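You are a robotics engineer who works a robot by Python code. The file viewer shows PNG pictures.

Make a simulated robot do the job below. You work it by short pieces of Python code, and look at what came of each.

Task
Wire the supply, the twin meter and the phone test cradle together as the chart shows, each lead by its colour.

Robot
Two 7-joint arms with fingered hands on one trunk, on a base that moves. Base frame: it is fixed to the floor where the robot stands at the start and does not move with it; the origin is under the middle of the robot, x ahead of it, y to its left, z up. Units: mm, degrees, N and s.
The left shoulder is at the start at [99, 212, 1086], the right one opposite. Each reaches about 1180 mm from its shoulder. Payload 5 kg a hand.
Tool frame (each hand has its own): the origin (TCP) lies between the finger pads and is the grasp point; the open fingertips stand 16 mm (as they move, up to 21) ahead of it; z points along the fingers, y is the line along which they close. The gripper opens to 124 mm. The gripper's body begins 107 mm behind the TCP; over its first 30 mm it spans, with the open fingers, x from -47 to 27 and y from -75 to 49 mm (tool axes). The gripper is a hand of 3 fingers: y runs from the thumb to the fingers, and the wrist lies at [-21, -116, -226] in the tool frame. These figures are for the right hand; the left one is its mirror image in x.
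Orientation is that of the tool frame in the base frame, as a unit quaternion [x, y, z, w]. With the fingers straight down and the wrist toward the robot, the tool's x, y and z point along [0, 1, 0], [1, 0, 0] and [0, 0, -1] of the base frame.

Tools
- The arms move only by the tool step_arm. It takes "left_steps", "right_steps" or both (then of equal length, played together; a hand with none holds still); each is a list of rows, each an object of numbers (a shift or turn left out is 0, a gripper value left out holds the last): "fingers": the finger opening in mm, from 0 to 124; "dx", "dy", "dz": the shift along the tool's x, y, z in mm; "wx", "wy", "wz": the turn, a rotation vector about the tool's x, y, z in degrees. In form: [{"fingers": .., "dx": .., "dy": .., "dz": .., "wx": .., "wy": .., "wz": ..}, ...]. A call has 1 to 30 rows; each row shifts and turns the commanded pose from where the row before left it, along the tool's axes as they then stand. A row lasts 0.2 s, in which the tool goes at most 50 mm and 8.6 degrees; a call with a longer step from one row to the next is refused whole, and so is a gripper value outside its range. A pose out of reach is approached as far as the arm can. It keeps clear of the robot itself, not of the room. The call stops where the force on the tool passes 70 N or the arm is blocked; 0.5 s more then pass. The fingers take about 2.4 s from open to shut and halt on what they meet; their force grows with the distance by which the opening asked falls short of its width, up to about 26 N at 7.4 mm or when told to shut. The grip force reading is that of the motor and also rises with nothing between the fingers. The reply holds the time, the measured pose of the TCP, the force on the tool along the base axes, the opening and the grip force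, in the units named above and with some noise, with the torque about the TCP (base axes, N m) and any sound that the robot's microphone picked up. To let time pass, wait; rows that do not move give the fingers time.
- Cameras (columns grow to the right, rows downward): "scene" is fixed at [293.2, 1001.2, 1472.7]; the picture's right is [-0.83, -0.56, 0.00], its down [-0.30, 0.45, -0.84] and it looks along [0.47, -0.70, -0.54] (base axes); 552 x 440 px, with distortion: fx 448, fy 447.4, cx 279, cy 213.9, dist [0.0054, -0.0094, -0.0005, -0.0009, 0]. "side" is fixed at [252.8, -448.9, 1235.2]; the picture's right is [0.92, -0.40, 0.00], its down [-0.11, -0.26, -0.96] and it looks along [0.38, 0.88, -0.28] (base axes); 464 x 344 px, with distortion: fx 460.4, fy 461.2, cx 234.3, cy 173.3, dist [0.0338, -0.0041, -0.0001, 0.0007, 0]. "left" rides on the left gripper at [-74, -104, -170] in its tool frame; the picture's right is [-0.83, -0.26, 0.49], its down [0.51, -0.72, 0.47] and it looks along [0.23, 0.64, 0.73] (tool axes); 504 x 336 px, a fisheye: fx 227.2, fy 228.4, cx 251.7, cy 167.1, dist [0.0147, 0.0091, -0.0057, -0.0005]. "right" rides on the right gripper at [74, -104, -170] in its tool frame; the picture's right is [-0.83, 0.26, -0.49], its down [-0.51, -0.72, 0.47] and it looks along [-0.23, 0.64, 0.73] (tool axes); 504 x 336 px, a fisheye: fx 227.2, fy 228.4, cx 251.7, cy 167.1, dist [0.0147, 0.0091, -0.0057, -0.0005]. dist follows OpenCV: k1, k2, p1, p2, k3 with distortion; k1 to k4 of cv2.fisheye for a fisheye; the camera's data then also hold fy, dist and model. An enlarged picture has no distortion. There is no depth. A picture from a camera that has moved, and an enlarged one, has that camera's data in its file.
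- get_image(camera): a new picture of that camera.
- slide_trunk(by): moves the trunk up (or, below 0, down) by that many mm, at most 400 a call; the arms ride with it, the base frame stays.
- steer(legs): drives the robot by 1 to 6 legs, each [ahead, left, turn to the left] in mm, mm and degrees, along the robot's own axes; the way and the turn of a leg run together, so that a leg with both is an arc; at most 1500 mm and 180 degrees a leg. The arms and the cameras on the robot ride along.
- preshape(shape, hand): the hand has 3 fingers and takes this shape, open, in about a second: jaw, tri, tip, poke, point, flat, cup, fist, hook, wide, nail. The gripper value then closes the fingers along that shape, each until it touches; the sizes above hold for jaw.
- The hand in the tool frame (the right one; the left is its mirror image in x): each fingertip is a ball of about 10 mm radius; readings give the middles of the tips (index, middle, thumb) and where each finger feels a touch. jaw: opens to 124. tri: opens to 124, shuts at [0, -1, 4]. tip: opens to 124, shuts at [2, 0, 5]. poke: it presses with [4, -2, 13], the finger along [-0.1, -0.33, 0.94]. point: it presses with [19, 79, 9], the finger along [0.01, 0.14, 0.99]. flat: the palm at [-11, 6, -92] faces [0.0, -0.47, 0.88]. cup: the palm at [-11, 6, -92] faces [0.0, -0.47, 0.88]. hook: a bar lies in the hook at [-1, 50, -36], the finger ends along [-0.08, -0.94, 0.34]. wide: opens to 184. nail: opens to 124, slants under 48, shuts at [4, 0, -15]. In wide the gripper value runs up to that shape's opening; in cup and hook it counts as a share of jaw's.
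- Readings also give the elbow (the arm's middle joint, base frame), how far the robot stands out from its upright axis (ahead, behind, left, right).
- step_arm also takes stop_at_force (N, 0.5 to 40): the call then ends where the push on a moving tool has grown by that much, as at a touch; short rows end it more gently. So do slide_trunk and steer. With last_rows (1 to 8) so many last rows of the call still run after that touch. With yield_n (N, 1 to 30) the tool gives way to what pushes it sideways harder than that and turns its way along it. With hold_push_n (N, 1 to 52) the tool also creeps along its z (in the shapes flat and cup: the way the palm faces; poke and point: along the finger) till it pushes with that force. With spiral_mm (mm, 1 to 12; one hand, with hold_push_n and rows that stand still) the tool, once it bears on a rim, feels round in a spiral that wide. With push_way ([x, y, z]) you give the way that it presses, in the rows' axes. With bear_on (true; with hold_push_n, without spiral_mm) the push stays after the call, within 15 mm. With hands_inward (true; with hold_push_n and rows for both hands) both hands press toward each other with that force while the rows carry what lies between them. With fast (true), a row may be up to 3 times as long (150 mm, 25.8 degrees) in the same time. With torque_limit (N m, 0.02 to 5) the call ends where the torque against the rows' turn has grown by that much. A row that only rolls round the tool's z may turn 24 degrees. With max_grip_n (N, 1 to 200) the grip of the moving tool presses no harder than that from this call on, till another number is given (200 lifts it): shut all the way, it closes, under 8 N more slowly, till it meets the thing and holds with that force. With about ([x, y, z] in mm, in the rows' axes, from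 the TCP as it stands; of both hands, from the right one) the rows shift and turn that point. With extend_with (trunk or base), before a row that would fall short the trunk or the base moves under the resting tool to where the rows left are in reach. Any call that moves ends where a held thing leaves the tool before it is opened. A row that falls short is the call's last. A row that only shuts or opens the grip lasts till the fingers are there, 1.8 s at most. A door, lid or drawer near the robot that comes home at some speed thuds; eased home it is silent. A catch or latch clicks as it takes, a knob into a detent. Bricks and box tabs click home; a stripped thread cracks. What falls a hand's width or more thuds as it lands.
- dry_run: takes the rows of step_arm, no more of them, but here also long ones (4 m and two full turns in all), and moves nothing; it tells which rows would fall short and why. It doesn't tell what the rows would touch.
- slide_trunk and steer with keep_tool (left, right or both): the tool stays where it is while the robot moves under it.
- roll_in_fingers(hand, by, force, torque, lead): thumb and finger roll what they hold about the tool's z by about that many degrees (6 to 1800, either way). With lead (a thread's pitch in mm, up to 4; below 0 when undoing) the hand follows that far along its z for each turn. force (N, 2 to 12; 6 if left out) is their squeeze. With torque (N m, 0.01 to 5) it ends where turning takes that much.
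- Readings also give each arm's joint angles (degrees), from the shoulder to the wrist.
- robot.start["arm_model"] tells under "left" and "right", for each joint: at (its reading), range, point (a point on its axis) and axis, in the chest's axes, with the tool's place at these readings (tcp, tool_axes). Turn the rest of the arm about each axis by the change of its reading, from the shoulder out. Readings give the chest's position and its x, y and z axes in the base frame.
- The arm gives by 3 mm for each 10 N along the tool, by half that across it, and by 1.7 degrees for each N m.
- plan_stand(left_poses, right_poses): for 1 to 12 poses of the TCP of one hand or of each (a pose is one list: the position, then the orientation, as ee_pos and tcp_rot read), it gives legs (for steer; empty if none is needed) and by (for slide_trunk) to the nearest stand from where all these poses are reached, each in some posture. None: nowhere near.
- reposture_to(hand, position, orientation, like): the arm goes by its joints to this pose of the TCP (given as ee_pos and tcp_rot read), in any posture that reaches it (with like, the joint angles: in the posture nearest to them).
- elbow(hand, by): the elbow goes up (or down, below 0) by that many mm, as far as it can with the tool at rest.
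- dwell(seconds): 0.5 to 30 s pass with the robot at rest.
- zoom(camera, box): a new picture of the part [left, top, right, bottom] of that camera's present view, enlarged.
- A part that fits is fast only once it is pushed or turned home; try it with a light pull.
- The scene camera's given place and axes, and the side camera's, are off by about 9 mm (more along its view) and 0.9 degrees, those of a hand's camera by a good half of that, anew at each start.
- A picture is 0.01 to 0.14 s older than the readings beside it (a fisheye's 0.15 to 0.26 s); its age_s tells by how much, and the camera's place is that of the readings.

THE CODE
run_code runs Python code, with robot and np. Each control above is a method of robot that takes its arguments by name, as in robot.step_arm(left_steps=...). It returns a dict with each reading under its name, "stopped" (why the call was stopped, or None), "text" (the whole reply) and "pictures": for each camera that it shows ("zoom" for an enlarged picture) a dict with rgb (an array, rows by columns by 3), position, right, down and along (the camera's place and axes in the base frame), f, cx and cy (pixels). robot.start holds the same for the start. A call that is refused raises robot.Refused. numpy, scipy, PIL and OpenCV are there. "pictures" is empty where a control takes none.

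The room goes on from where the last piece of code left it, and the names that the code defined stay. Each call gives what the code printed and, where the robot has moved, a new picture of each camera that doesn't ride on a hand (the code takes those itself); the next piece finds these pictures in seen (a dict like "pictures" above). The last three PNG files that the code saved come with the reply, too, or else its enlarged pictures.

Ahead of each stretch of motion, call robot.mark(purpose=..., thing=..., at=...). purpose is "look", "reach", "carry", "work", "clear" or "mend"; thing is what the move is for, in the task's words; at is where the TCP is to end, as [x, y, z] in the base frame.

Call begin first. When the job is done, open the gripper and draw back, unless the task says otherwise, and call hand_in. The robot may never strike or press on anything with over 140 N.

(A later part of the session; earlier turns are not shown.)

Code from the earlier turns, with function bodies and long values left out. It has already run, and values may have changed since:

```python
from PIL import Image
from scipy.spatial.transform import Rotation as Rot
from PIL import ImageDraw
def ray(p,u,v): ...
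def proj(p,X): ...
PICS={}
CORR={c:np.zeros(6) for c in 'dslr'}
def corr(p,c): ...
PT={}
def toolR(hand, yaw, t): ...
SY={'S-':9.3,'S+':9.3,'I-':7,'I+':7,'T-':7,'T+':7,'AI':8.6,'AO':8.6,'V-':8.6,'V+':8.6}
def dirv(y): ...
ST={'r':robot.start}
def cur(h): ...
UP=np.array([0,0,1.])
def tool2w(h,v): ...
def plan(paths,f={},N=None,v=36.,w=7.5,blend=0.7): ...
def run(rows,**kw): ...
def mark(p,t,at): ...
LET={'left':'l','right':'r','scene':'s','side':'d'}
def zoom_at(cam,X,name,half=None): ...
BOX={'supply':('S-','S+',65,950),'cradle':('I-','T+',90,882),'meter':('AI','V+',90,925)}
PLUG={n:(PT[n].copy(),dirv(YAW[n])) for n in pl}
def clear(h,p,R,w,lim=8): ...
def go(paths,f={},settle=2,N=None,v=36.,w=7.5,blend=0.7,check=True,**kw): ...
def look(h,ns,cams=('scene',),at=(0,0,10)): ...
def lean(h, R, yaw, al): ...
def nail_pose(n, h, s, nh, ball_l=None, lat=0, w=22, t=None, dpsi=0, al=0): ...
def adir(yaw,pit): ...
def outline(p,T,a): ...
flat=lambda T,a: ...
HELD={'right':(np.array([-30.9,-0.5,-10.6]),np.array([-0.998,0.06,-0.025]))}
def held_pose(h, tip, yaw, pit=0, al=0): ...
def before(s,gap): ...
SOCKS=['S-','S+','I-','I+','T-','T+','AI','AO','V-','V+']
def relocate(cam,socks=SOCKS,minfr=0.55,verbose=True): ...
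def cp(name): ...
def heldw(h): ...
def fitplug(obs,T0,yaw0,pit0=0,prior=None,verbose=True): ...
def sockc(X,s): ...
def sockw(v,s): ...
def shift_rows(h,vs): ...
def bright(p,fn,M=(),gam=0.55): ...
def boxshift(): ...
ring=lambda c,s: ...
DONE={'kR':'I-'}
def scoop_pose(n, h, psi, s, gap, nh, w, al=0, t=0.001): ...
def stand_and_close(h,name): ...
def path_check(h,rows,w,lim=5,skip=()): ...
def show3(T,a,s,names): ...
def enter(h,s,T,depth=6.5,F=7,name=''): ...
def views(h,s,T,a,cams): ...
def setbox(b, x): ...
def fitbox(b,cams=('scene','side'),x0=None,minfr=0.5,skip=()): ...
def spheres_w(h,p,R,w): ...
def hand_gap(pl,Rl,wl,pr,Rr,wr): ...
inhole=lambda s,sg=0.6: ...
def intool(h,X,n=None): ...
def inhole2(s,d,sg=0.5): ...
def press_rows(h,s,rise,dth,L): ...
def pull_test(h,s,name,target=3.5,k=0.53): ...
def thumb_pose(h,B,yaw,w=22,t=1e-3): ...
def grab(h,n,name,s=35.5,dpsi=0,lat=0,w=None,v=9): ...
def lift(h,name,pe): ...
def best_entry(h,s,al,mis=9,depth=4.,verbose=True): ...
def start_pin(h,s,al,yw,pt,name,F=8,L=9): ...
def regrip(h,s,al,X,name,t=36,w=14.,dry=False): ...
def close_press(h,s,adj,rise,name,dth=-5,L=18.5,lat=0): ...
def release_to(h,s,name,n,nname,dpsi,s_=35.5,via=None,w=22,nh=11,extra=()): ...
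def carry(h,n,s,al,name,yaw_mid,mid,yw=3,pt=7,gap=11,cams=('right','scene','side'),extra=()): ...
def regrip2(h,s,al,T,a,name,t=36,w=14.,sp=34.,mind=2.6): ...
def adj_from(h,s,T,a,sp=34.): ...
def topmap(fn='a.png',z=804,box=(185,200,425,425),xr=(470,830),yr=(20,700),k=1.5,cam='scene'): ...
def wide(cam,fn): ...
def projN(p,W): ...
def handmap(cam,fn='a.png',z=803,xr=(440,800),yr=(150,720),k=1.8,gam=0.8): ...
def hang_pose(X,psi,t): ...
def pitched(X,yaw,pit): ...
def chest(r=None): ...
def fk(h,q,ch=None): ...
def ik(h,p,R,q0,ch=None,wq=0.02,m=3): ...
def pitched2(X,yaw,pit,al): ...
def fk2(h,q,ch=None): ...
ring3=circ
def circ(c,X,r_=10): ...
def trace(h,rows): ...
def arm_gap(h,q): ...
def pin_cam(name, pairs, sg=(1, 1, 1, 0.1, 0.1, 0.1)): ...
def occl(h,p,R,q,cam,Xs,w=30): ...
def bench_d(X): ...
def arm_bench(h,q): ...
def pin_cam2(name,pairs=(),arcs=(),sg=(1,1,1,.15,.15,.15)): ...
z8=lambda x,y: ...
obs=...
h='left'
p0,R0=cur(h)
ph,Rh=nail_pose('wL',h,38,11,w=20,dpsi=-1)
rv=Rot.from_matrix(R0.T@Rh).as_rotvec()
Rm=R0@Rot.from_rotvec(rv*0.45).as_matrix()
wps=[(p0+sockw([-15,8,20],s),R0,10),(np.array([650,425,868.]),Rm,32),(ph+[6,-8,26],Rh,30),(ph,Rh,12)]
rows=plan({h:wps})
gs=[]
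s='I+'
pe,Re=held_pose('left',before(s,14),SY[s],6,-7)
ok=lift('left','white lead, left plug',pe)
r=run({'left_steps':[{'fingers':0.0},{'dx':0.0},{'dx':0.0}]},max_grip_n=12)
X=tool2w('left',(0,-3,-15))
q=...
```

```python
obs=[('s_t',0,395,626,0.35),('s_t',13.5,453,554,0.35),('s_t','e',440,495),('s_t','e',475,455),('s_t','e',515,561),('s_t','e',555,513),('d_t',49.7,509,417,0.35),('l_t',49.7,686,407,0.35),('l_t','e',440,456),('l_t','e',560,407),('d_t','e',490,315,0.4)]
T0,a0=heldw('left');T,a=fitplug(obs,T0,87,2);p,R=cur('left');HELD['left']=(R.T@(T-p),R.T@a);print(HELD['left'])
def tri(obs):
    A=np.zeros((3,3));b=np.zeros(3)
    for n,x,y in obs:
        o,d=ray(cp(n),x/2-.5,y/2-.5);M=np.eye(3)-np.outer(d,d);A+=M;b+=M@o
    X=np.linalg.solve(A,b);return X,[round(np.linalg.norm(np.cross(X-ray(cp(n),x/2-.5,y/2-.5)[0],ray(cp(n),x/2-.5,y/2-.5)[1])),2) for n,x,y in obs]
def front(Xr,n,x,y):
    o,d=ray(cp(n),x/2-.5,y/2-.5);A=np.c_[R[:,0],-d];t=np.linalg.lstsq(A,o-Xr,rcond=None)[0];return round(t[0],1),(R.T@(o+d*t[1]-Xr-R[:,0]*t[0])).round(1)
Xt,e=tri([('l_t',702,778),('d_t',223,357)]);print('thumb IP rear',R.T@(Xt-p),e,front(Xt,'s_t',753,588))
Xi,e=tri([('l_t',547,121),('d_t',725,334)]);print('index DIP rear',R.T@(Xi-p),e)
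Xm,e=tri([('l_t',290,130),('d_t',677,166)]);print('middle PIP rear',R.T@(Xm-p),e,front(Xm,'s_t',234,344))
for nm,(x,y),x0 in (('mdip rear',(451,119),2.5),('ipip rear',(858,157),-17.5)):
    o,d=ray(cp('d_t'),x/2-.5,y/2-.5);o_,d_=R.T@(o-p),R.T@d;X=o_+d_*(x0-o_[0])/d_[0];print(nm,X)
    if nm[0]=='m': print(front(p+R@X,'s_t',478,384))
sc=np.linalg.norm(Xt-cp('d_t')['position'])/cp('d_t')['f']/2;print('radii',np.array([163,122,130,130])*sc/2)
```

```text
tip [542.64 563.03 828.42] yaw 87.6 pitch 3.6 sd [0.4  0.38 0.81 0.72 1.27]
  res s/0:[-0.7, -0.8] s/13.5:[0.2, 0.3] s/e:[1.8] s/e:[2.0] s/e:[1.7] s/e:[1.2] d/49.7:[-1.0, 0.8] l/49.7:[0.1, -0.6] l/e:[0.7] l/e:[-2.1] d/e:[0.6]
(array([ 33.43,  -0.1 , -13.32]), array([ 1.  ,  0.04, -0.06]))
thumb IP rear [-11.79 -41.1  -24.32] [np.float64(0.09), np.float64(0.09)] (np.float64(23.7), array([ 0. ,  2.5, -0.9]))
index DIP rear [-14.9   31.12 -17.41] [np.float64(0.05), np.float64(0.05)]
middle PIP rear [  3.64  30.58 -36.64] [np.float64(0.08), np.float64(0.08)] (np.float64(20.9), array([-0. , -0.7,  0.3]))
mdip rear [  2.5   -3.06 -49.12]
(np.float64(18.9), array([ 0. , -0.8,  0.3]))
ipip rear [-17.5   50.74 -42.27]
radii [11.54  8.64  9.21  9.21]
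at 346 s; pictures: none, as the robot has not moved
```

```python
def cylpts(A,B,r_,n=24,m=6):
    A,B=np.array(A,float),np.array(B,float);ax=(B-A)/np.linalg.norm(B-A);u=np.cross(ax,[0,0,1.]);u/=np.linalg.norm(u);v=np.cross(ax,u);t=np.linspace(0,2*np.pi,n,endpoint=False)
    ring_=np.cos(t)[:,None]*u+np.sin(t)[:,None]*v
    P=[A+(B-A)*f+ring_*(r_-.8) for f in np.linspace(.04,.96,m)]+[C+ring_*r_*.5 for C in (A+ax*.8,B-ax*.8)]
    P=np.concatenate(P);return np.c_[P,np.full(len(P),.8)]
def cappts(A,B,r_,m=8): return np.c_[np.linspace(A,B,m),np.full(m,r_)]
def fine_hand(w):
    k=(w-5.2)/2;i=np.array([0,k,0]);t=-i
    return {'IP':cylpts(np.array([-11.8,-41.1,-24.3])+t,np.array([11.9,-38.6,-25.2])+t,11.5),'DIP':cylpts(np.array([-14.9,31.1,-17.4])+i,np.array([3.6,31.1,-17.4])+i,8.7),
      'imid':cappts(np.array([-5.9,31.1,-17.4])+i,np.array([-8,50.7,-42.3])+i*.7,9.0),'PIP':cylpts(np.array([-17.5,50.7,-42.3])+i*.7,np.array([2,50.7,-42.3])+i*.7,9.2),
      'iprox':cappts(np.array([-8,50.7,-42.3])+i*.7,[-10,40,-99],10.5),'idist':cappts(np.array([-5.6,14,-14.5])+i,np.array([-5.7,31.1,-17.4])+i,8.7),
      'tdist':cappts(np.array([-3,-17,-16.5])+t,np.array([0,-40,-24.7])+t,10.3),'tprox':cappts(np.array([0,-40,-24.7])+t,np.array([-2,-50,-65])+t*.5,11.3),
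      'mPIP':cylpts([3.6,30.6,-36.6],[24.8,30.6,-36.6],9.2),'mDIP':cylpts([2.5,-3,-49],[22,-3,-49],9.2),'mmid':cappts([14,30.6,-36.6],[12.5,-3,-49],9),'mtip':cappts([12.5,-3,-49],[12.4,-2.3,-70],9.3),'mprox':cappts([14,30.6,-36.6],[17,38,-99],10.5)}
def nb_d(X,s_):
    n=dirv(SY[s_]);u=np.cross(UP,n);D=X-PT[s_];x=-(D@n);d=np.maximum(x-36.2,0);y=D@u-(0.004*d*d if s_=='I-' else 0);z=D[:,2]+0.004*d*d;rho=np.hypot(y,z);out=[]
    for x0,x1,r_ in ((0,28,6),(28,31,4.3),(31,34,3.8),(34,36.2,3.2),(36.2,90,2)):
        a_=np.maximum(x0-x,x-x1);b_=rho-r_;out.append(np.hypot(np.maximum(a_,0),np.maximum(b_,0))+np.minimum(np.maximum(a_,b_),0))
    return np.min(out,0)
def boxN(X,b):
    a_,c_,hw,top=BOX[b];M=(PT[a_]+PT[c_])/2;n=dirv(SY[a_]);u=np.cross(UP,n);D=X-M
    q=np.stack([np.maximum(-D@n,D@n-120),np.abs(D@u)-hw,X[:,2]-top],1);return np.linalg.norm(np.maximum(q,0),axis=1)+np.minimum(q.max(1),0)
def fine(p,R,w,nbs=('I-','T-'),box='cradle',H=None):
    out=[]
    for n,P in (H or fine_hand(w)).items():
        X=p+P[:,:3]@R.T
        for s_ in nbs: out.append((round(float((nb_d(X,s_)-P[:,3]).min()),1),n,s_))
        out.append((round(float((boxN(X,box)-P[:,3]).min()),1),n,box))
    return sorted(out)
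s='I+';H=fine_hand(5.2);res=[]
for al in range(-16,5,2):
    for yw in range(-9,10,1):
        for pt in range(-9,10,1):
            if np.hypot(yw,pt)>8.6: continue
            pe,Re=held_pose('left',PT[s]+adir(SY[s]+yw,pt)*3.3+dirv(SY[s])*.7,SY[s]+yw,pt,al);c=fine(pe,Re,5.2,H=H);res.append((c[0][0],al,yw,pt,c[:4]))
res.sort(reverse=True)
for x in res[:8]: print(x)
for m in (3,5,7): print(m,[x for x in res if np.hypot(x[2],x[3])<=m][0])
print([x for x in res if x[3]>=0][0]);print([x for x in res if x[3]>=3][0])
```

```text
(1.5, -6, -8, -3, [(1.5, 'IP', 'I-'), (1.8, 'DIP', 'T-'), (1.9, 'tprox', 'I-'), (2.1, 'mDIP', 'cradle')])
(1.5, -8, -8, -3, [(1.5, 'DIP', 'T-'), (1.6, 'imid', 'T-'), (2.3, 'mDIP', 'cradle'), (2.9, 'IP', 'I-')])
(1.2, -8, -8, -2, [(1.2, 'imid', 'T-'), (1.5, 'DIP', 'T-'), (2.6, 'IP', 'I-'), (2.8, 'tprox', 'I-')])
(1.1, -6, -7, -4, [(1.1, 'DIP', 'T-'), (1.5, 'mDIP', 'cradle'), (1.9, 'IP', 'I-'), (1.9, 'mprox', 'cradle')])
(1.1, -6, -8, -2, [(1.1, 'IP', 'I-'), (1.4, 'tprox', 'I-'), (1.7, 'DIP', 'T-'), (1.8, 'tdist', 'I-')])
(1.0, -6, -7, -3, [(1.0, 'DIP', 'T-'), (1.5, 'IP', 'I-'), (2.0, 'tprox', 'I-'), (2.1, 'imid', 'T-')])
(0.9, -6, -7, -2, [(0.9, 'DIP', 'T-'), (1.2, 'IP', 'I-'), (1.5, 'tprox', 'I-'), (1.8, 'imid', 'T-')])
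(0.8, -6, -7, -1, [(0.8, 'DIP', 'T-'), (0.9, 'IP', 'I-'), (1.0, 'tprox', 'I-'), (1.4, 'imid', 'T-')])
3 (-1.0, -2, -2, -2, [(-1.0, 'DIP', 'T-'), (-1.0, 'IP', 'I-'), (-0.8, 'tprox', 'I-'), (-0.1, 'mprox', 'cradle')])
5 (-0.7, -4, -4, -3, [(-0.7, 'DIP', 'T-'), (0.4, 'IP', 'I-'), (0.5, 'mprox', 'cradle'), (0.9, 'tprox', 'I-')])
7 (0.4, -6, -7, 0, [(0.4, 'IP', 'I-'), (0.4, 'tprox', 'I-'), (0.8, 'DIP', 'T-'), (0.9, 'tdist', 'I-')])
(0.5, -8, -8, 0, [(0.5, 'imid', 'T-'), (1.5, 'DIP', 'T-'), (1.6, 'IP', 'I-'), (1.7, 'tprox', 'I-')])
(-0.4, -8, -8, 3, [(-0.4, 'imid', 'T-'), (-0.1, 'IP', 'I-'), (0.1, 'tprox', 'I-'), (0.5, 'tdist', 'I-')])
at 346 s; pictures: none, as the robot has not moved
```

```python
def grip_pose(s,X,dy,t,al,zt=-15.5):
    G_=np.array([-4.5,-1.3,zt]);R=lean('left',toolR('left',SY[s]+dy,t),SY[s]+dy,al);return PT[s]+sockw(X,s)-R@G_,R
for nm,X,w in (('behind shoulder',[-33.5,0,0],2.0),('on the body rear',[-23.5,0,0],7.0)):
  H=fine_hand(w)
  for zt in (-15.5,-13,-11):
    res=[]
    for t in range(0,91,10):
        for al in range(-32,9,4):
            for dy in range(-24,25,6):
                c=fine(*grip_pose('I+',X,dy,t,al,zt),w,H=H);res.append((c[0][0],t,al,dy,c[:3]))
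    res.sort(reverse=True);print(nm,zt)
    for t in (10,20,30,50,70,80): print('   ',[x for x in res if x[1]==t and abs(x[3])<=12][0])
```

```text
behind shoulder -15.5
    (-2.7, 10, -4, -6, [(-2.7, 'IP', 'I-'), (-2.4, 'tprox', 'I-'), (-1.5, 'imid', 'T-')])
    (-2.2, 20, -4, -6, [(-2.2, 'IP', 'I-'), (-2.2, 'tprox', 'I-'), (-1.8, 'imid', 'T-')])
    (-2.3, 30, -4, -6, [(-2.3, 'imid', 'T-'), (-1.9, 'tprox', 'I-'), (-1.8, 'IP', 'I-')])
    (-2.1, 50, -24, 6, [(-2.1, 'mprox', 'T-'), (-1.9, 'mPIP', 'T-'), (-1.8, 'imid', 'T-')])
    (-1.8, 70, -20, 12, [(-1.8, 'mPIP', 'T-'), (-0.9, 'mprox', 'T-'), (0.3, 'imid', 'T-')])
    (-0.8, 80, -28, -12, [(-0.8, 'mprox', 'T-'), (0.7, 'mPIP', 'T-'), (0.7, 'mmid', 'T-')])
behind shoulder -13
    (-0.4, 10, -4, -6, [(-0.4, 'IP', 'I-'), (-0.3, 'DIP', 'T-'), (-0.3, 'tprox', 'I-')])
    (-0.9, 20, -4, -6, [(-0.9, 'IP', 'I-'), (-0.3, 'imid', 'T-'), (0.0, 'DIP', 'T-')])
    (-1.6, 30, 0, 0, [(-1.6, 'IP', 'I-'), (-0.8, 'tprox', 'I-'), (-0.1, 'imid', 'T-')])
    (-1.7, 50, 0, 0, [(-1.7, 'imid', 'T-'), (-1.1, 'IP', 'I-'), (-0.8, 'tprox', 'I-')])
    (-2.1, 70, -20, 12, [(-2.1, 'mPIP', 'T-'), (-0.3, 'imid', 'T-'), (0.0, 'DIP', 'T-')])
    (-0.1, 80, -28, -12, [(-0.1, 'mprox', 'T-'), (0.9, 'iprox', 'T-'), (1.2, 'mPIP', 'T-')])
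behind shoulder -11
    (0.5, 10, -4, -12, [(0.5, 'IP', 'I-'), (1.0, 'DIP', 'T-'), (1.9, 'tprox', 'I-')])
    (0.8, 20, -4, -6, [(0.8, 'DIP', 'T-'), (0.8, 'IP', 'I-'), (1.1, 'imid', 'T-')])
    (-0.2, 30, -4, -6, [(-0.2, 'IP', 'I-'), (0.4, 'imid', 'T-'), (1.5, 'DIP', 'T-')])
    (-1.1, 50, -4, -12, [(-1.1, 'IP', 'I-'), (0.1, 'imid', 'T-'), (0.5, 'tprox', 'I-')])
    (-1.4, 70, -20, 12, [(-1.4, 'mPIP', 'T-'), (-1.0, 'imid', 'T-'), (-0.1, 'DIP', 'T-')])
    (0.4, 80, -28, -12, [(0.4, 'iprox', 'T-'), (0.5, 'mprox', 'T-'), (1.7, 'mPIP', 'T-')])
on the body rear -15.5
    (-6.0, 10, -4, -12, [(-6.0, 'IP', 'I-'), (-4.4, 'imid', 'T-'), (-3.8, 'DIP', 'T-')])
    (-5.6, 20, -8, -12, [(-5.6, 'imid', 'T-'), (-4.0, 'IP', 'I-'), (-3.1, 'DIP', 'T-')])
    (-5.0, 30, -24, -6, [(-5.0, 'imid', 'T-'), (-4.2, 'mPIP', 'T-'), (-4.1, 'mprox', 'T-')])
    (-3.8, 50, -24, 0, [(-3.8, 'mprox', 'T-'), (-2.8, 'mPIP', 'T-'), (-2.3, 'mmid', 'T-')])
    (-2.3, 70, -20, 6, [(-2.3, 'mprox', 'T-'), (-2.0, 'iprox', 'T-'), (-1.7, 'mPIP', 'T-')])
    (-0.5, 80, -24, -12, [(-0.5, 'iprox', 'T-'), (0.2, 'mprox', 'T-'), (1.3, 'mPIP', 'T-')])
on the body rear -13
    (-3.8, 10, -4, -12, [(-3.8, 'DIP', 'T-'), (-3.7, 'IP', 'I-'), (-2.7, 'imid', 'T-')])
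    (-4.5, 20, -4, -6, [(-4.5, 'imid', 'T-'), (-4.0, 'DIP', 'T-'), (-4.0, 'IP', 'I-')])
    (-4.1, 30, -8, -12, [(-4.1, 'imid', 'T-'), (-3.2, 'DIP', 'T-'), (-2.7, 'IP', 'I-')])
    (-2.5, 50, -24, 0, [(-2.5, 'imid', 'T-'), (-2.4, 'mprox', 'T-'), (-2.1, 'mPIP', 'T-')])
    (-2.2, 70, -20, 6, [(-2.2, 'mPIP', 'T-'), (-1.8, 'DIP', 'T-'), (-1.7, 'imid', 'T-')])
    (-0.8, 80, -24, -12, [(-0.8, 'iprox', 'T-'), (0.9, 'mprox', 'T-'), (2.0, 'mPIP', 'T-')])
on the body rear -11
    (-3.3, 10, 0, 0, [(-3.3, 'IP', 'I-'), (-2.9, 'imid', 'T-'), (-2.6, 'idist', 'T-')])
    (-3.2, 20, -4, -12, [(-3.2, 'DIP', 'T-'), (-2.9, 'IP', 'I-'), (-1.6, 'imid', 'T-')])
    (-2.7, 30, -8, -12, [(-2.7, 'imid', 'T-'), (-2.3, 'DIP', 'T-'), (-1.0, 'IP', 'I-')])
    (-3.1, 50, -24, 0, [(-3.1, 'imid', 'T-'), (-1.9, 'mPIP', 'T-'), (-1.2, 'DIP', 'T-')])
    (-2.3, 70, -20, 6, [(-2.3, 'DIP', 'T-'), (-1.5, 'imid', 'T-'), (-1.3, 'mPIP', 'T-')])
    (-0.4, 80, -28, -12, [(-0.4, 'mprox', 'T-'), (1.1, 'mmid', 'T-'), (1.3, 'mPIP', 'T-')])
at 346 s; pictures: none, as the robot has not moved
```

```python
s='I+';h='left';YW,PTc,AL=-7.5,-2,-7
pe,Re=held_pose(h,before(s,12.5)+UP*1.0,SY[s]+YW,PTc,AL)
wl=[(*held_pose(h,[585,515,890],66,2,-1),28),(*held_pose(h,[660,435,905],33,1,-4),34),(*held_pose(h,[718,392,872],6,0,-6),26),(pe-dirv(SY[s])*13+[0,0,5],Re,16),(pe,Re,10)]
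rows=plan({h:wl});q=np.array(ST['r']['left_joint angles']);H=fine_hand(5.2)
for p,R in trace(h,rows)[-7:]+[held_pose(h,PT[s]+dirv(SY[s])*4,SY[s]+YW,PTc,AL)]:
    q,e=ik(h,p,R,q);print(p.round(),arm_gap(h,q),fine(p,R,5.2,H=H)[:2],[c for c in clear(h,p,R,5,12) if c[2]=='supply' or c[1] in('palm','palm2','mmcp')])
print(robot.dry_run(**rows)['text'][:80],len(rows['left_steps']))
PICS['l_ref']=PICS['l_t'];HREF=HELD['left'];PREF=cur('left')
```

```text
[665. 398. 872.] (np.float64(95.5), 'flange', 'supply') [(59.2, 'DIP', 'T-'), (62.5, 'IP', 'I-')] []
[679. 391. 864.] (np.float64(79.6), 'flange', 'supply') [(43.7, 'DIP', 'T-'), (46.6, 'IP', 'I-')] []
[691. 387. 854.] (np.float64(65.9), 'flange', 'supply') [(29.5, 'DIP', 'T-'), (32.1, 'imid', 'T-')] []
[702. 385. 844.] (np.float64(54.3), 'flange', 'supply') [(16.9, 'DIP', 'T-'), (19.1, 'imid', 'T-')] []
[712. 385. 836.] (np.float64(47.0), 'flange', 'supply') [(8.4, 'DIP', 'T-'), (10.0, 'imid', 'T-')] []
[720. 385. 832.] (np.float64(43.4), 'flange', 'supply') [(5.6, 'DIP', 'T-'), (5.8, 'imid', 'T-')] []
[723. 386. 831.] (np.float64(42.2), 'flange', 'supply') [(3.4, 'IP', 'I-'), (4.7, 'imid', 'T-')] []
[739. 388. 830.] (np.float64(41.4), 'flange', 'supply') [(1.4, 'DIP', 'T-'), (1.8, 'imid', 'T-')] []
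every row is in reach
left fingertips at the last pose, as now bent (base frame) 17
at 346 s; pictures: scene, side
```

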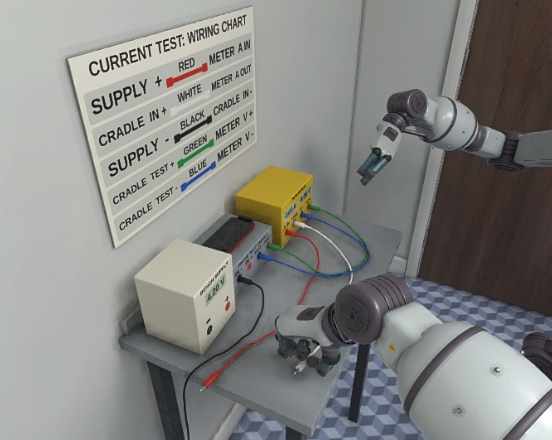

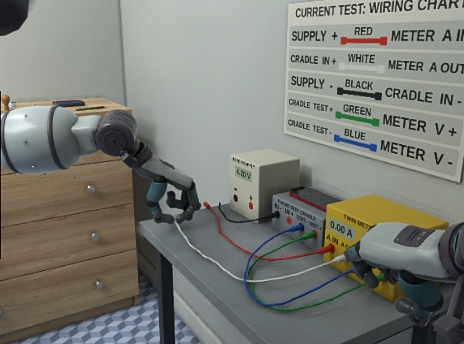

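```python
mark('carry','white lead, left plug',pe)
r=go({h:wl},settle=4);print(r.get('left_touch'),r['left_elbow'],arm_gap(h,r['left_joint angles']))
T,a=heldw(h);print(sockc(T,s));views(h,s,T,a,('left','right','side'))
```

```text
t 349.8 stopped None
  left [724.0, 384.4, 832.0] F [-0.4, -0.8, 0.0] T [-0.01, 0.01, 0.02] w 4.0 g 11.8 [[-6.5, 11.6, -14.1], [12.8, -2.8, -71.5], [-3.2, -14.1, -16.7]]
   ['left_mean force: [-0.12, 0.38, -0.11]', 'left_touch: [[-4.6, 4.5, -10.1], -, [-2.3, -6.6, -11.9]]', 'right_mean force: [-0.02, 0.26, -0.09]', "left joints allow a turn about the tool's z of: [120.0, -220.0]"]
[[-4.6, 4.5, -10.1], None, [-2.3, -6.6, -11.9]] [347.1, 611.1, 1161.4] (np.float64(43.5), 'flange', 'supply')
[-11.75  -1.38   2.57]
left [] -> [0. 0. 0. 0. 0. 0.] res None
right [] -> [0. 0. 0. 0. 0. 0.] res None
at 350 s; pictures: scene, side, a.png, b.png, c.png
```

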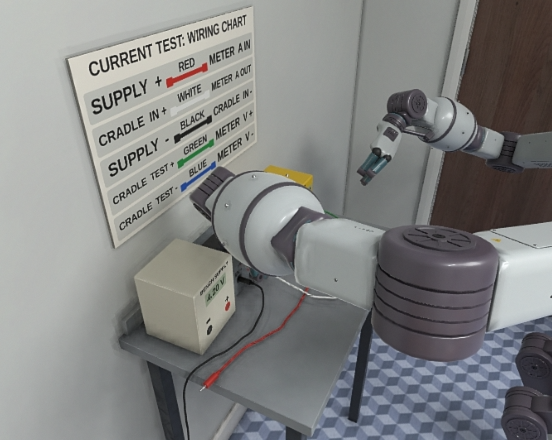

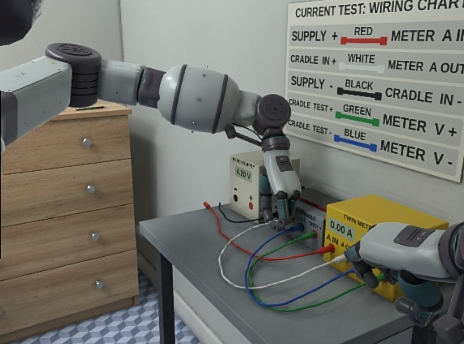

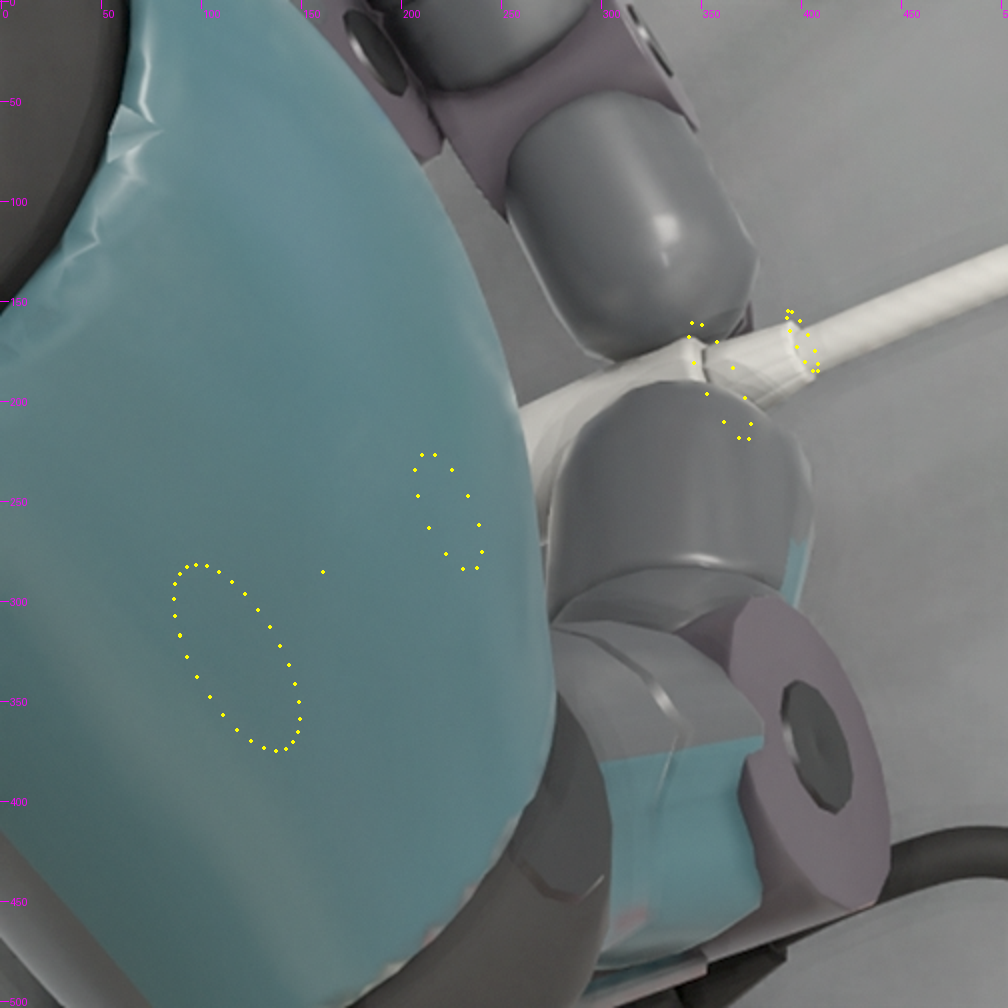

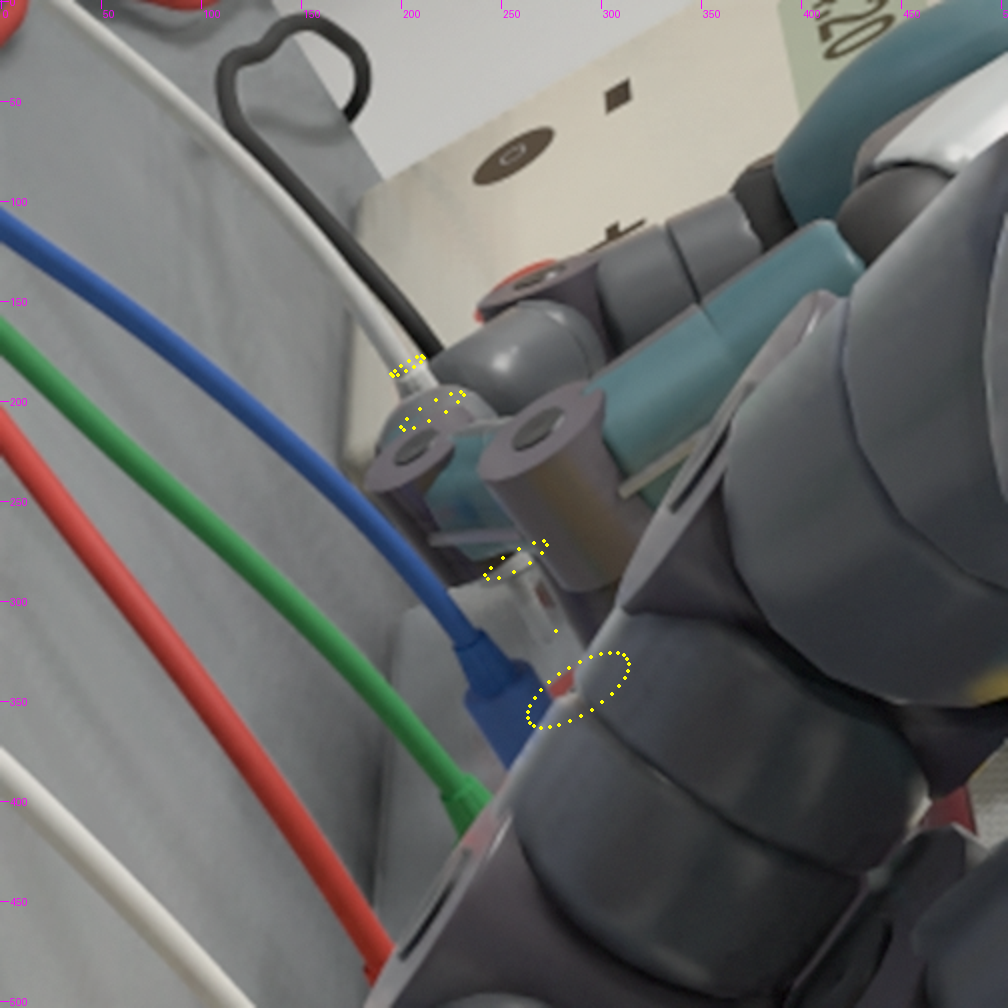

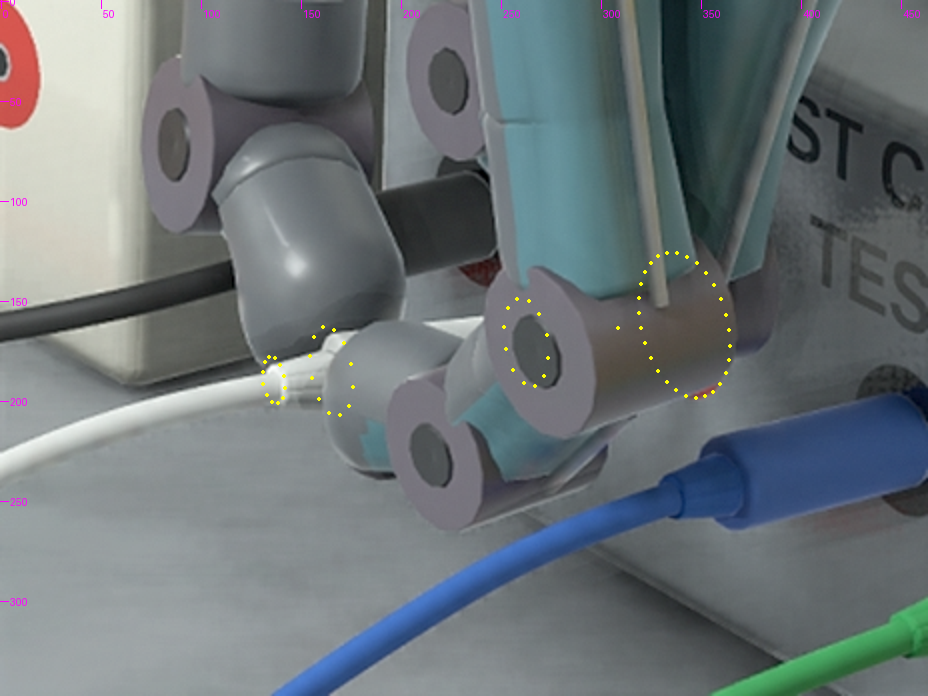

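```python
im=np.asarray(PICS['r_m']['rgb'])[250:370,220:340].astype(float);lo,hi=np.percentile(im,2),np.percentile(im,99.5)
Image.fromarray(np.clip((im-lo)/(hi-lo)*255,0,255).astype('u1')).resize((960,960),Image.BICUBIC).save('a.png')
q=zoom_at('scene',T-a*22,'s_m',24);bright(q,'b.png',outline(cp('s_m'),T,a)+ring(cp('s_m'),s)+ring(cp('s_m'),'I-'),0.75)
q=zoom_at('left',PT['I-']+[-10,25,10],'l_k',70);bright(q,'c.png',outline(cp('l_k'),*PLUG['kR'])+ring(cp('l_k'),'I-')+ring(cp('l_k'),'S+'),0.7)
c=cp('r_m')
for n,X in [('S-',PT['S-']),('bL end',PLUG['bL'][0]-PLUG['bL'][1]*49.7),('gL end',PLUG['gL'][0]-PLUG['gL'][1]*49.7)]: print(n,(proj(c,X)+.5)*2)
```

```text
S- [510.33 154.74]
bL end [460.55 639.88]
gL end [454.45 783.52]
at 350 s; pictures: a.png, b.png, c.png
```

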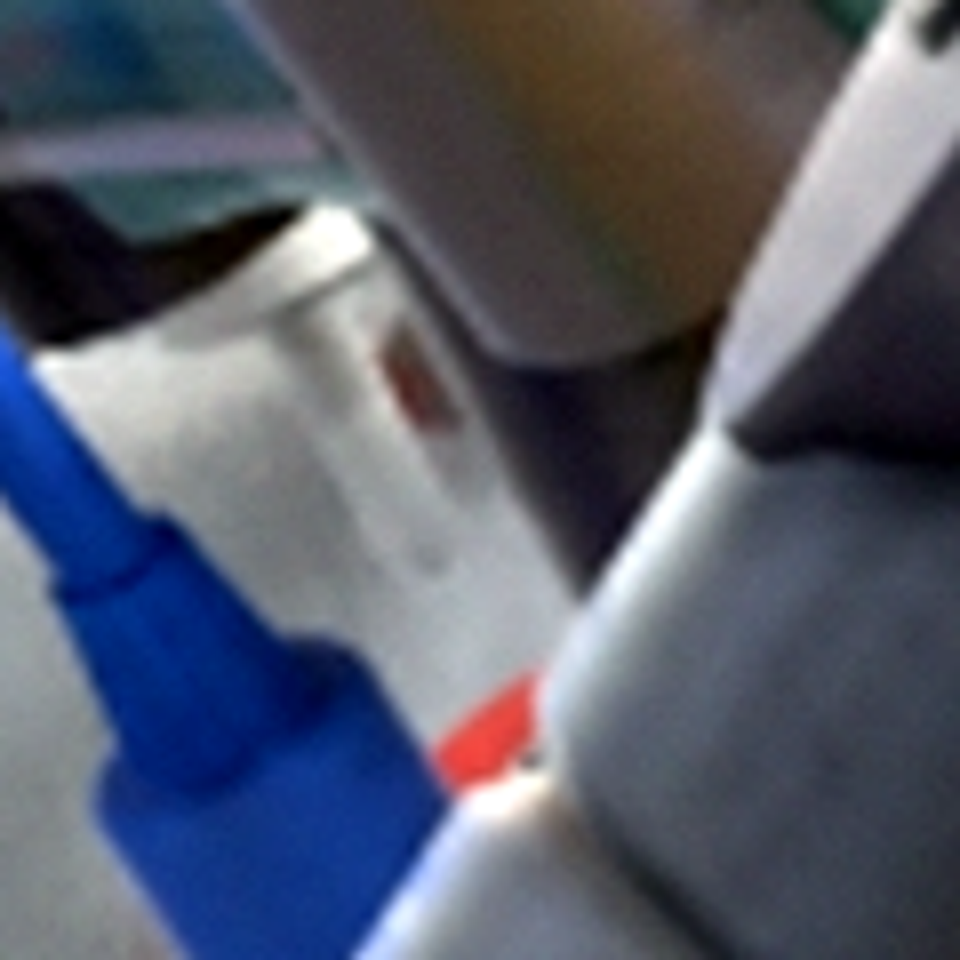

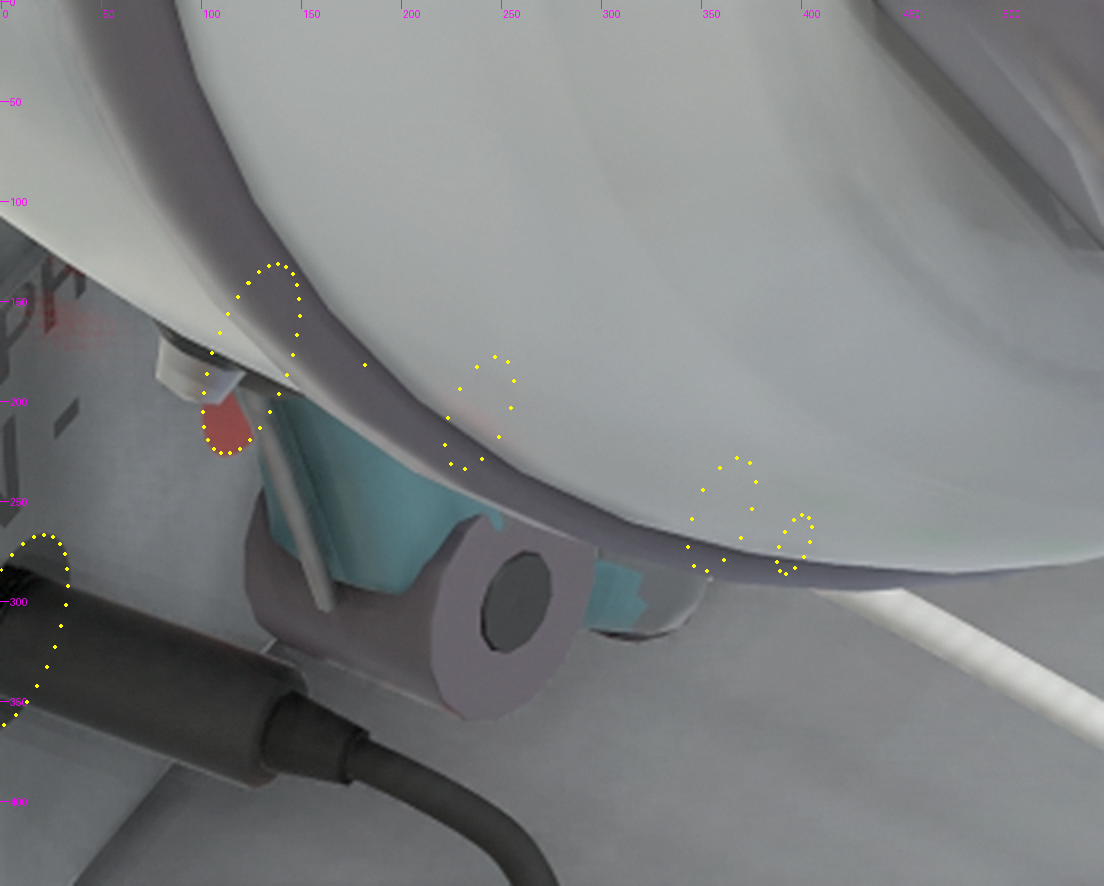

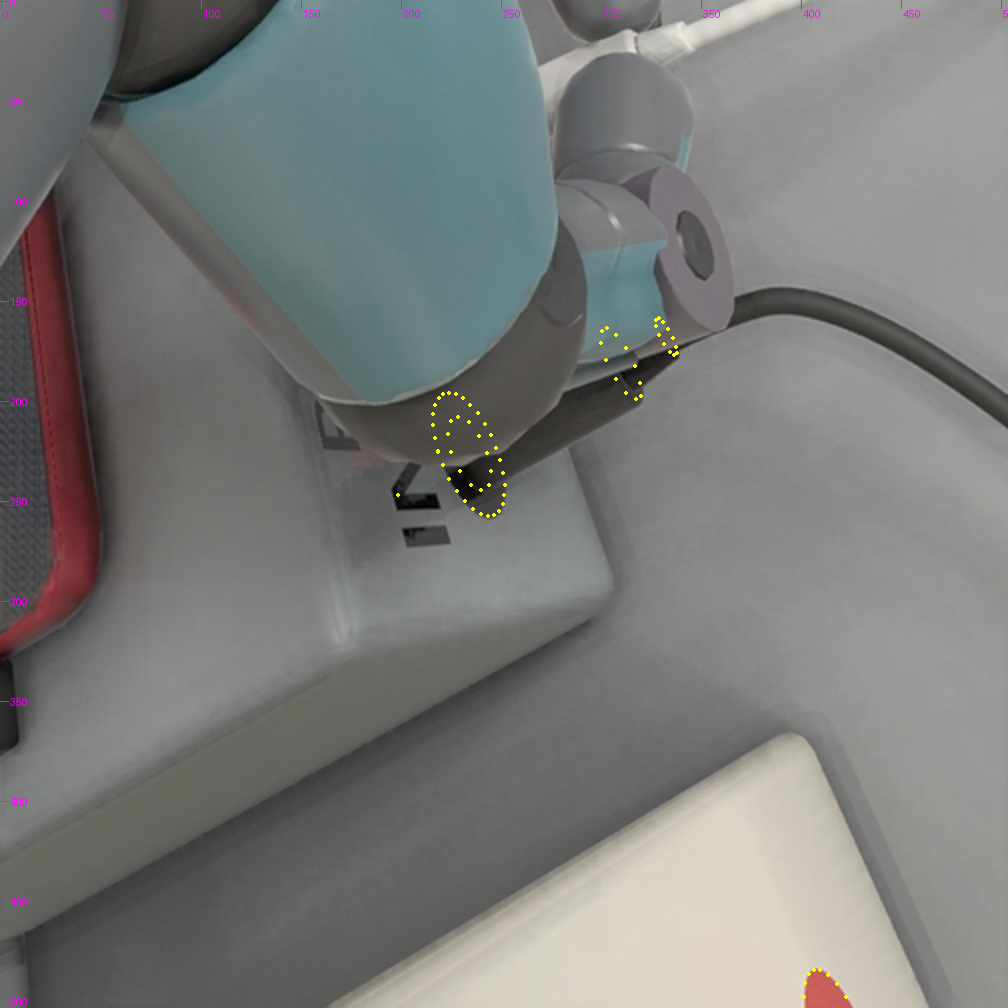

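```python
z8=lambda x,y:(440+x/4,500+y/4)
pin_cam2('r_m',[(PT['S-'],(513.5,156.5),0.4),(PLUG['bL'][0]-PLUG['bL'][1]*49.7,z8(105,555),1.0)],[('I+',[z8(*u) for u in [(435,758),(480,712),(535,673)]])])
pin_cam2('l_k',[],[('I-',[(489,517),(504,490),(452,482),(470,508)]),('S+',[(817,968),(804,995),(842,992)])])
obs=[('l_m','e',540,398),('l_m','e',610,368),('l_m','e',680,341),('l_m',49.7,801,350,0.35),('l_m','b',703,352,0.6),('d_m',49.7,276,386,0.4),('d_m','e',440,320),('d_m','e',478,317),('d_m','e',337,333,0.5),
 ('r_m','p',*z8(375,350),0.35),('r_m','p',*z8(420,425),0.35),('r_m','p',*z8(345,500),0.6),('r_m',0,*z8(432,568),0.7),('r_m','f',*z8(365,255),0.5),('r_m','f',*z8(170,345),0.6),('r_m',49.7,408,378,0.8)]
T0,a0=heldw(h);T,a=fitplug(obs,T0,0,-2);p,R=cur(h);print(sockc(T,s),R.T@(T-p),R.T@a,HREF)
Xt,e=tri([('l_m',816,747),('d_m',174,146),('s_m',515,601),('r_m',535,275)]);print('thumb IP rear',R.T@(Xt-p),e)
Xi,e=tri([('l_m',651,40),('d_m',430,455),('r_m',413,448)]);print('index DIP rear',R.T@(Xi-p),e)
Xp,e=tri([('d_m',538,352),('r_m',538,426)]);print('index PIP rear',R.T@(Xp-p),e)
for nm,ob in (('kR',[('s_m',356,755),('l_k',668,336)]),('bL',[('d_m',672,497),('r_m',*z8(105,555))])):
    X,e=tri(ob);print(nm,sockc(X,DONE[nm]),e)
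print('l_ref',[ (PREF[1].T@ray(corr(PICS['l_ref'],CORR['l']),x/2-.5,y/2-.5)[1]).round(4) for x,y in [(686,407),(440,456),(560,407)]])
print('l_now',[ (R.T@ray(corr(PICS['l_m'],CORR['l']),x/2-.5,y/2-.5)[1]).round(4) for x,y in [(801,350),(540,398),(680,341)]])
```

```text
r_m cam fix [-0.36  0.04 -0.    0.03 -0.04  0.03] [ 0.3 -0.1 -0.1  0.4 -0.8  0.2  0.5]
l_k cam fix [-0.04 -0.24 -0.39  0.01  0.03  0.01] [ 0.4 -0.6 -0.9  0.5  0.4 -0.3 -0.4]
tip [759.03 383.2  842.97] yaw -1.5 pitch 1.1 sd [0.21 0.62 0.28 0.97 0.54]
  res l/e:[-0.2] l/e:[-0.3] l/e:[-1.1] l/49.7:[-0.4, 1.1] l/b:[-1.1] d/49.7:[0.2, 1.7] d/e:[-1.8] d/e:[-3.5] d/e:[0.3] r/p:[-5.1] r/p:[-5.0] r/p:[3.9] r/0:[0.6, -4.1] r/f:[-0.8] r/f:[2.6] r/49.7:[-0.8, 0.3]
[-11.36  -2.64   3.21] [ 33.87   1.02 -14.15] [ 0.99  0.06 -0.11] (array([ 33.43,  -0.1 , -13.32]), array([ 1.  ,  0.04, -0.06]))
thumb IP rear [-11.22 -40.61 -23.22] [np.float64(0.13), np.float64(0.12), np.float64(0.39), np.float64(0.62)]
index DIP rear [-14.28  31.36 -16.73] [np.float64(0.1), np.float64(0.39), np.float64(0.41)]
index PIP rear [-16.6   51.61 -41.83] [np.float64(0.13), np.float64(0.13)]
kR [-36.11  -0.18  -0.87] [np.float64(0.21), np.float64(0.21)]
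bL [-36.41  -0.13   0.56] [np.float64(0.23), np.float64(0.23)]
l_ref [array([0.27, 0.52, 0.81]), array([0.37, 0.53, 0.76]), array([0.32, 0.53, 0.79])]
l_now [array([0.27, 0.52, 0.81]), array([0.37, 0.53, 0.76]), array([0.31, 0.54, 0.79])]
at 350 s; pictures: none, as the robot has not moved
```

```python
T,a=fitplug(obs,T0-[0,0,3.5],0,-6);print(sockc(T,s),R.T@(T-p),R.T@a)
c=cp('r_m');im=np.asarray(PICS['r_m']['rgb'])[250:370,220:340].astype(float);im=Image.fromarray(np.clip((im-lo)/(hi-lo)*255,0,255).astype('u1')).resize((960,960),Image.BICUBIC);d=ImageDraw.Draw(im)
for X in ring3(T-a*13.5,a,6,24)+[Y for L in (1.5,5,9,13) for Y in ring3(T-a*L,a,2,12)]+[T]+ring3(PT[s],dirv(SY[s]),9.42,36)+ring3(PT['I-'],dirv(SY[s]),9.42,24):
    u,v=(proj(c,X)+.5-[220,250])*8;d.ellipse([u-2,v-2,u+2,v+2],fill=(255,255,0))
im.save('a.png');bright(PICS['d_m'],'b.png',outline(cp('d_m'),T,a)+ring(cp('d_m'),s),1.0)
```

```text
tip [758.95 383.03 840.31] yaw -1.8 pitch -2.9 sd [0.21 0.62 0.27 0.96 0.53]
  res l/e:[0.9] l/e:[0.3] l/e:[-1.1] l/49.7:[-0.5, 0.3] l/b:[-1.3] d/49.7:[0.0, -0.3] d/e:[0.8] d/e:[0.3] d/e:[0.0] r/p:[-0.7] r/p:[-0.1] r/p:[0.1] r/0:[0.5, -0.3] r/f:[-0.7] r/f:[-0.0] r/49.7:[-0.8, -0.7]
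[-11.46  -2.8    0.55] [ 34.01   1.52 -11.53] [ 1.    0.07 -0.04]
at 350 s; pictures: a.png, b.png
```

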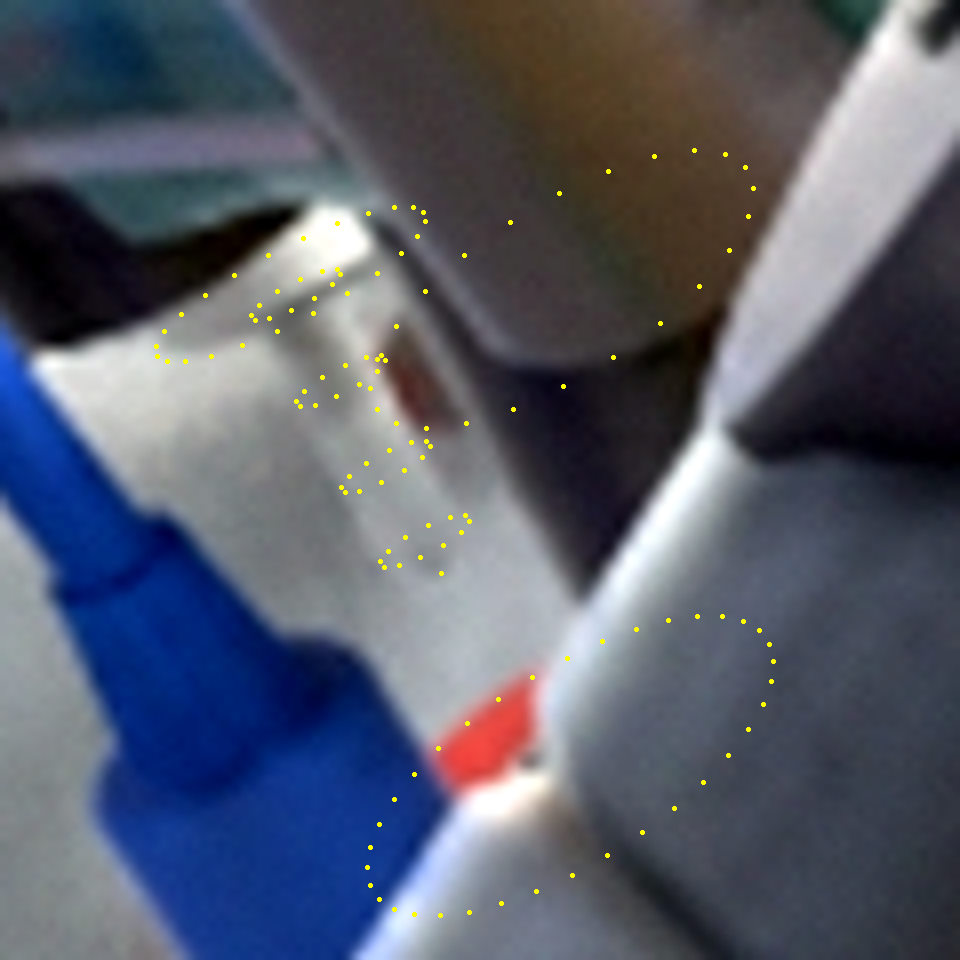

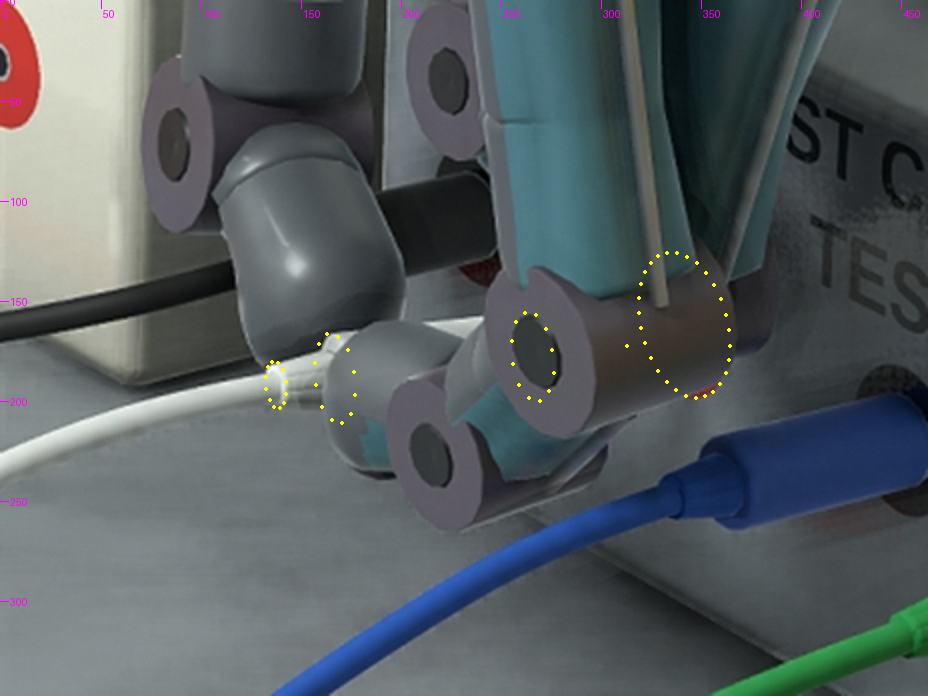

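```python
Tt=R.T@(T-p);Tt[1]-=0.35;at=R.T@a;at[1]-=0.007;HELD[h]=(Tt,at/np.linalg.norm(at));bias=np.array([0.6,0.4,0.9]);H=fine_hand(4.4);res=[]
for al in (-9,-8,-7,-6,-5):
    for yw,pt in [(-7.5,-2.5),(-7,-3.5),(-8,-2),(-6,-4)]:
        pe,Re=held_pose(h,PT[s]+adir(SY[s]+yw,pt)*3.3+dirv(SY[s])*.7,SY[s]+yw,pt,al);c=fine(pe+Re@bias,Re,4.4,H=H);res.append((c[0][0],al,yw,pt,c[:4]))
res.sort(reverse=True)
for x in res[:4]: print(x)
_,AL,YW,PTc,_=res[0]
if res[0][0]>0.8:
    T,a=start_pin(h,s,AL,YW,PTc,'white lead into cradle IN+',L=10)
    print(ST['r'].get('left_touch'));views(h,s,T,a,('left','right','side'))
```

```text
(1.4, -6, -8, -2, [(1.4, 'DIP', 'T-'), (1.7, 'IP', 'I-'), (1.7, 'tprox', 'I-'), (2.2, 'imid', 'T-')])
(1.2, -5, -7.5, -2.5, [(1.2, 'DIP', 'T-'), (1.2, 'IP', 'I-'), (1.4, 'tprox', 'I-'), (1.9, 'tdist', 'I-')])
(1.1, -6, -7.5, -2.5, [(1.1, 'DIP', 'T-'), (1.9, 'IP', 'I-'), (2.1, 'imid', 'T-'), (2.1, 'tprox', 'I-')])
(1.1, -7, -8, -2, [(1.1, 'DIP', 'T-'), (1.6, 'imid', 'T-'), (2.4, 'IP', 'I-'), (2.4, 'tprox', 'I-')])
t 352.4 stopped None
  left [739.3, 388.9, 829.7] F [-7.8, -0.4, 0.1] T [0.03, -0.08, -0.01] w 4.2 g 12.1 [[-5.8, 11.5, -14.7], [12.8, -2.8, -71.5], [-3.2, -14.1, -16.7]]
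   ['left_mean force: [-7.27, -1.04, 0.21]', 'left_touch: [[-4.2, 5.0, -10.9], -, [-4.2, -7.1, -11.9]]', 'right_mean force: [0.22, -0.01, 0.0]', "left joints allow a turn about the tool's z of: [110.0, -220.0]"]
tip by readings [ 4.32  0.61 -1.31]
[[-4.2, 5.0, -10.9], None, [-4.2, -7.1, -11.9]]
left [] -> [0. 0. 0. 0. 0. 0.] res None
right [] -> [0. 0. 0. 0. 0. 0.] res None
at 352 s; pictures: scene, side, a.png, b.png, c.png
```

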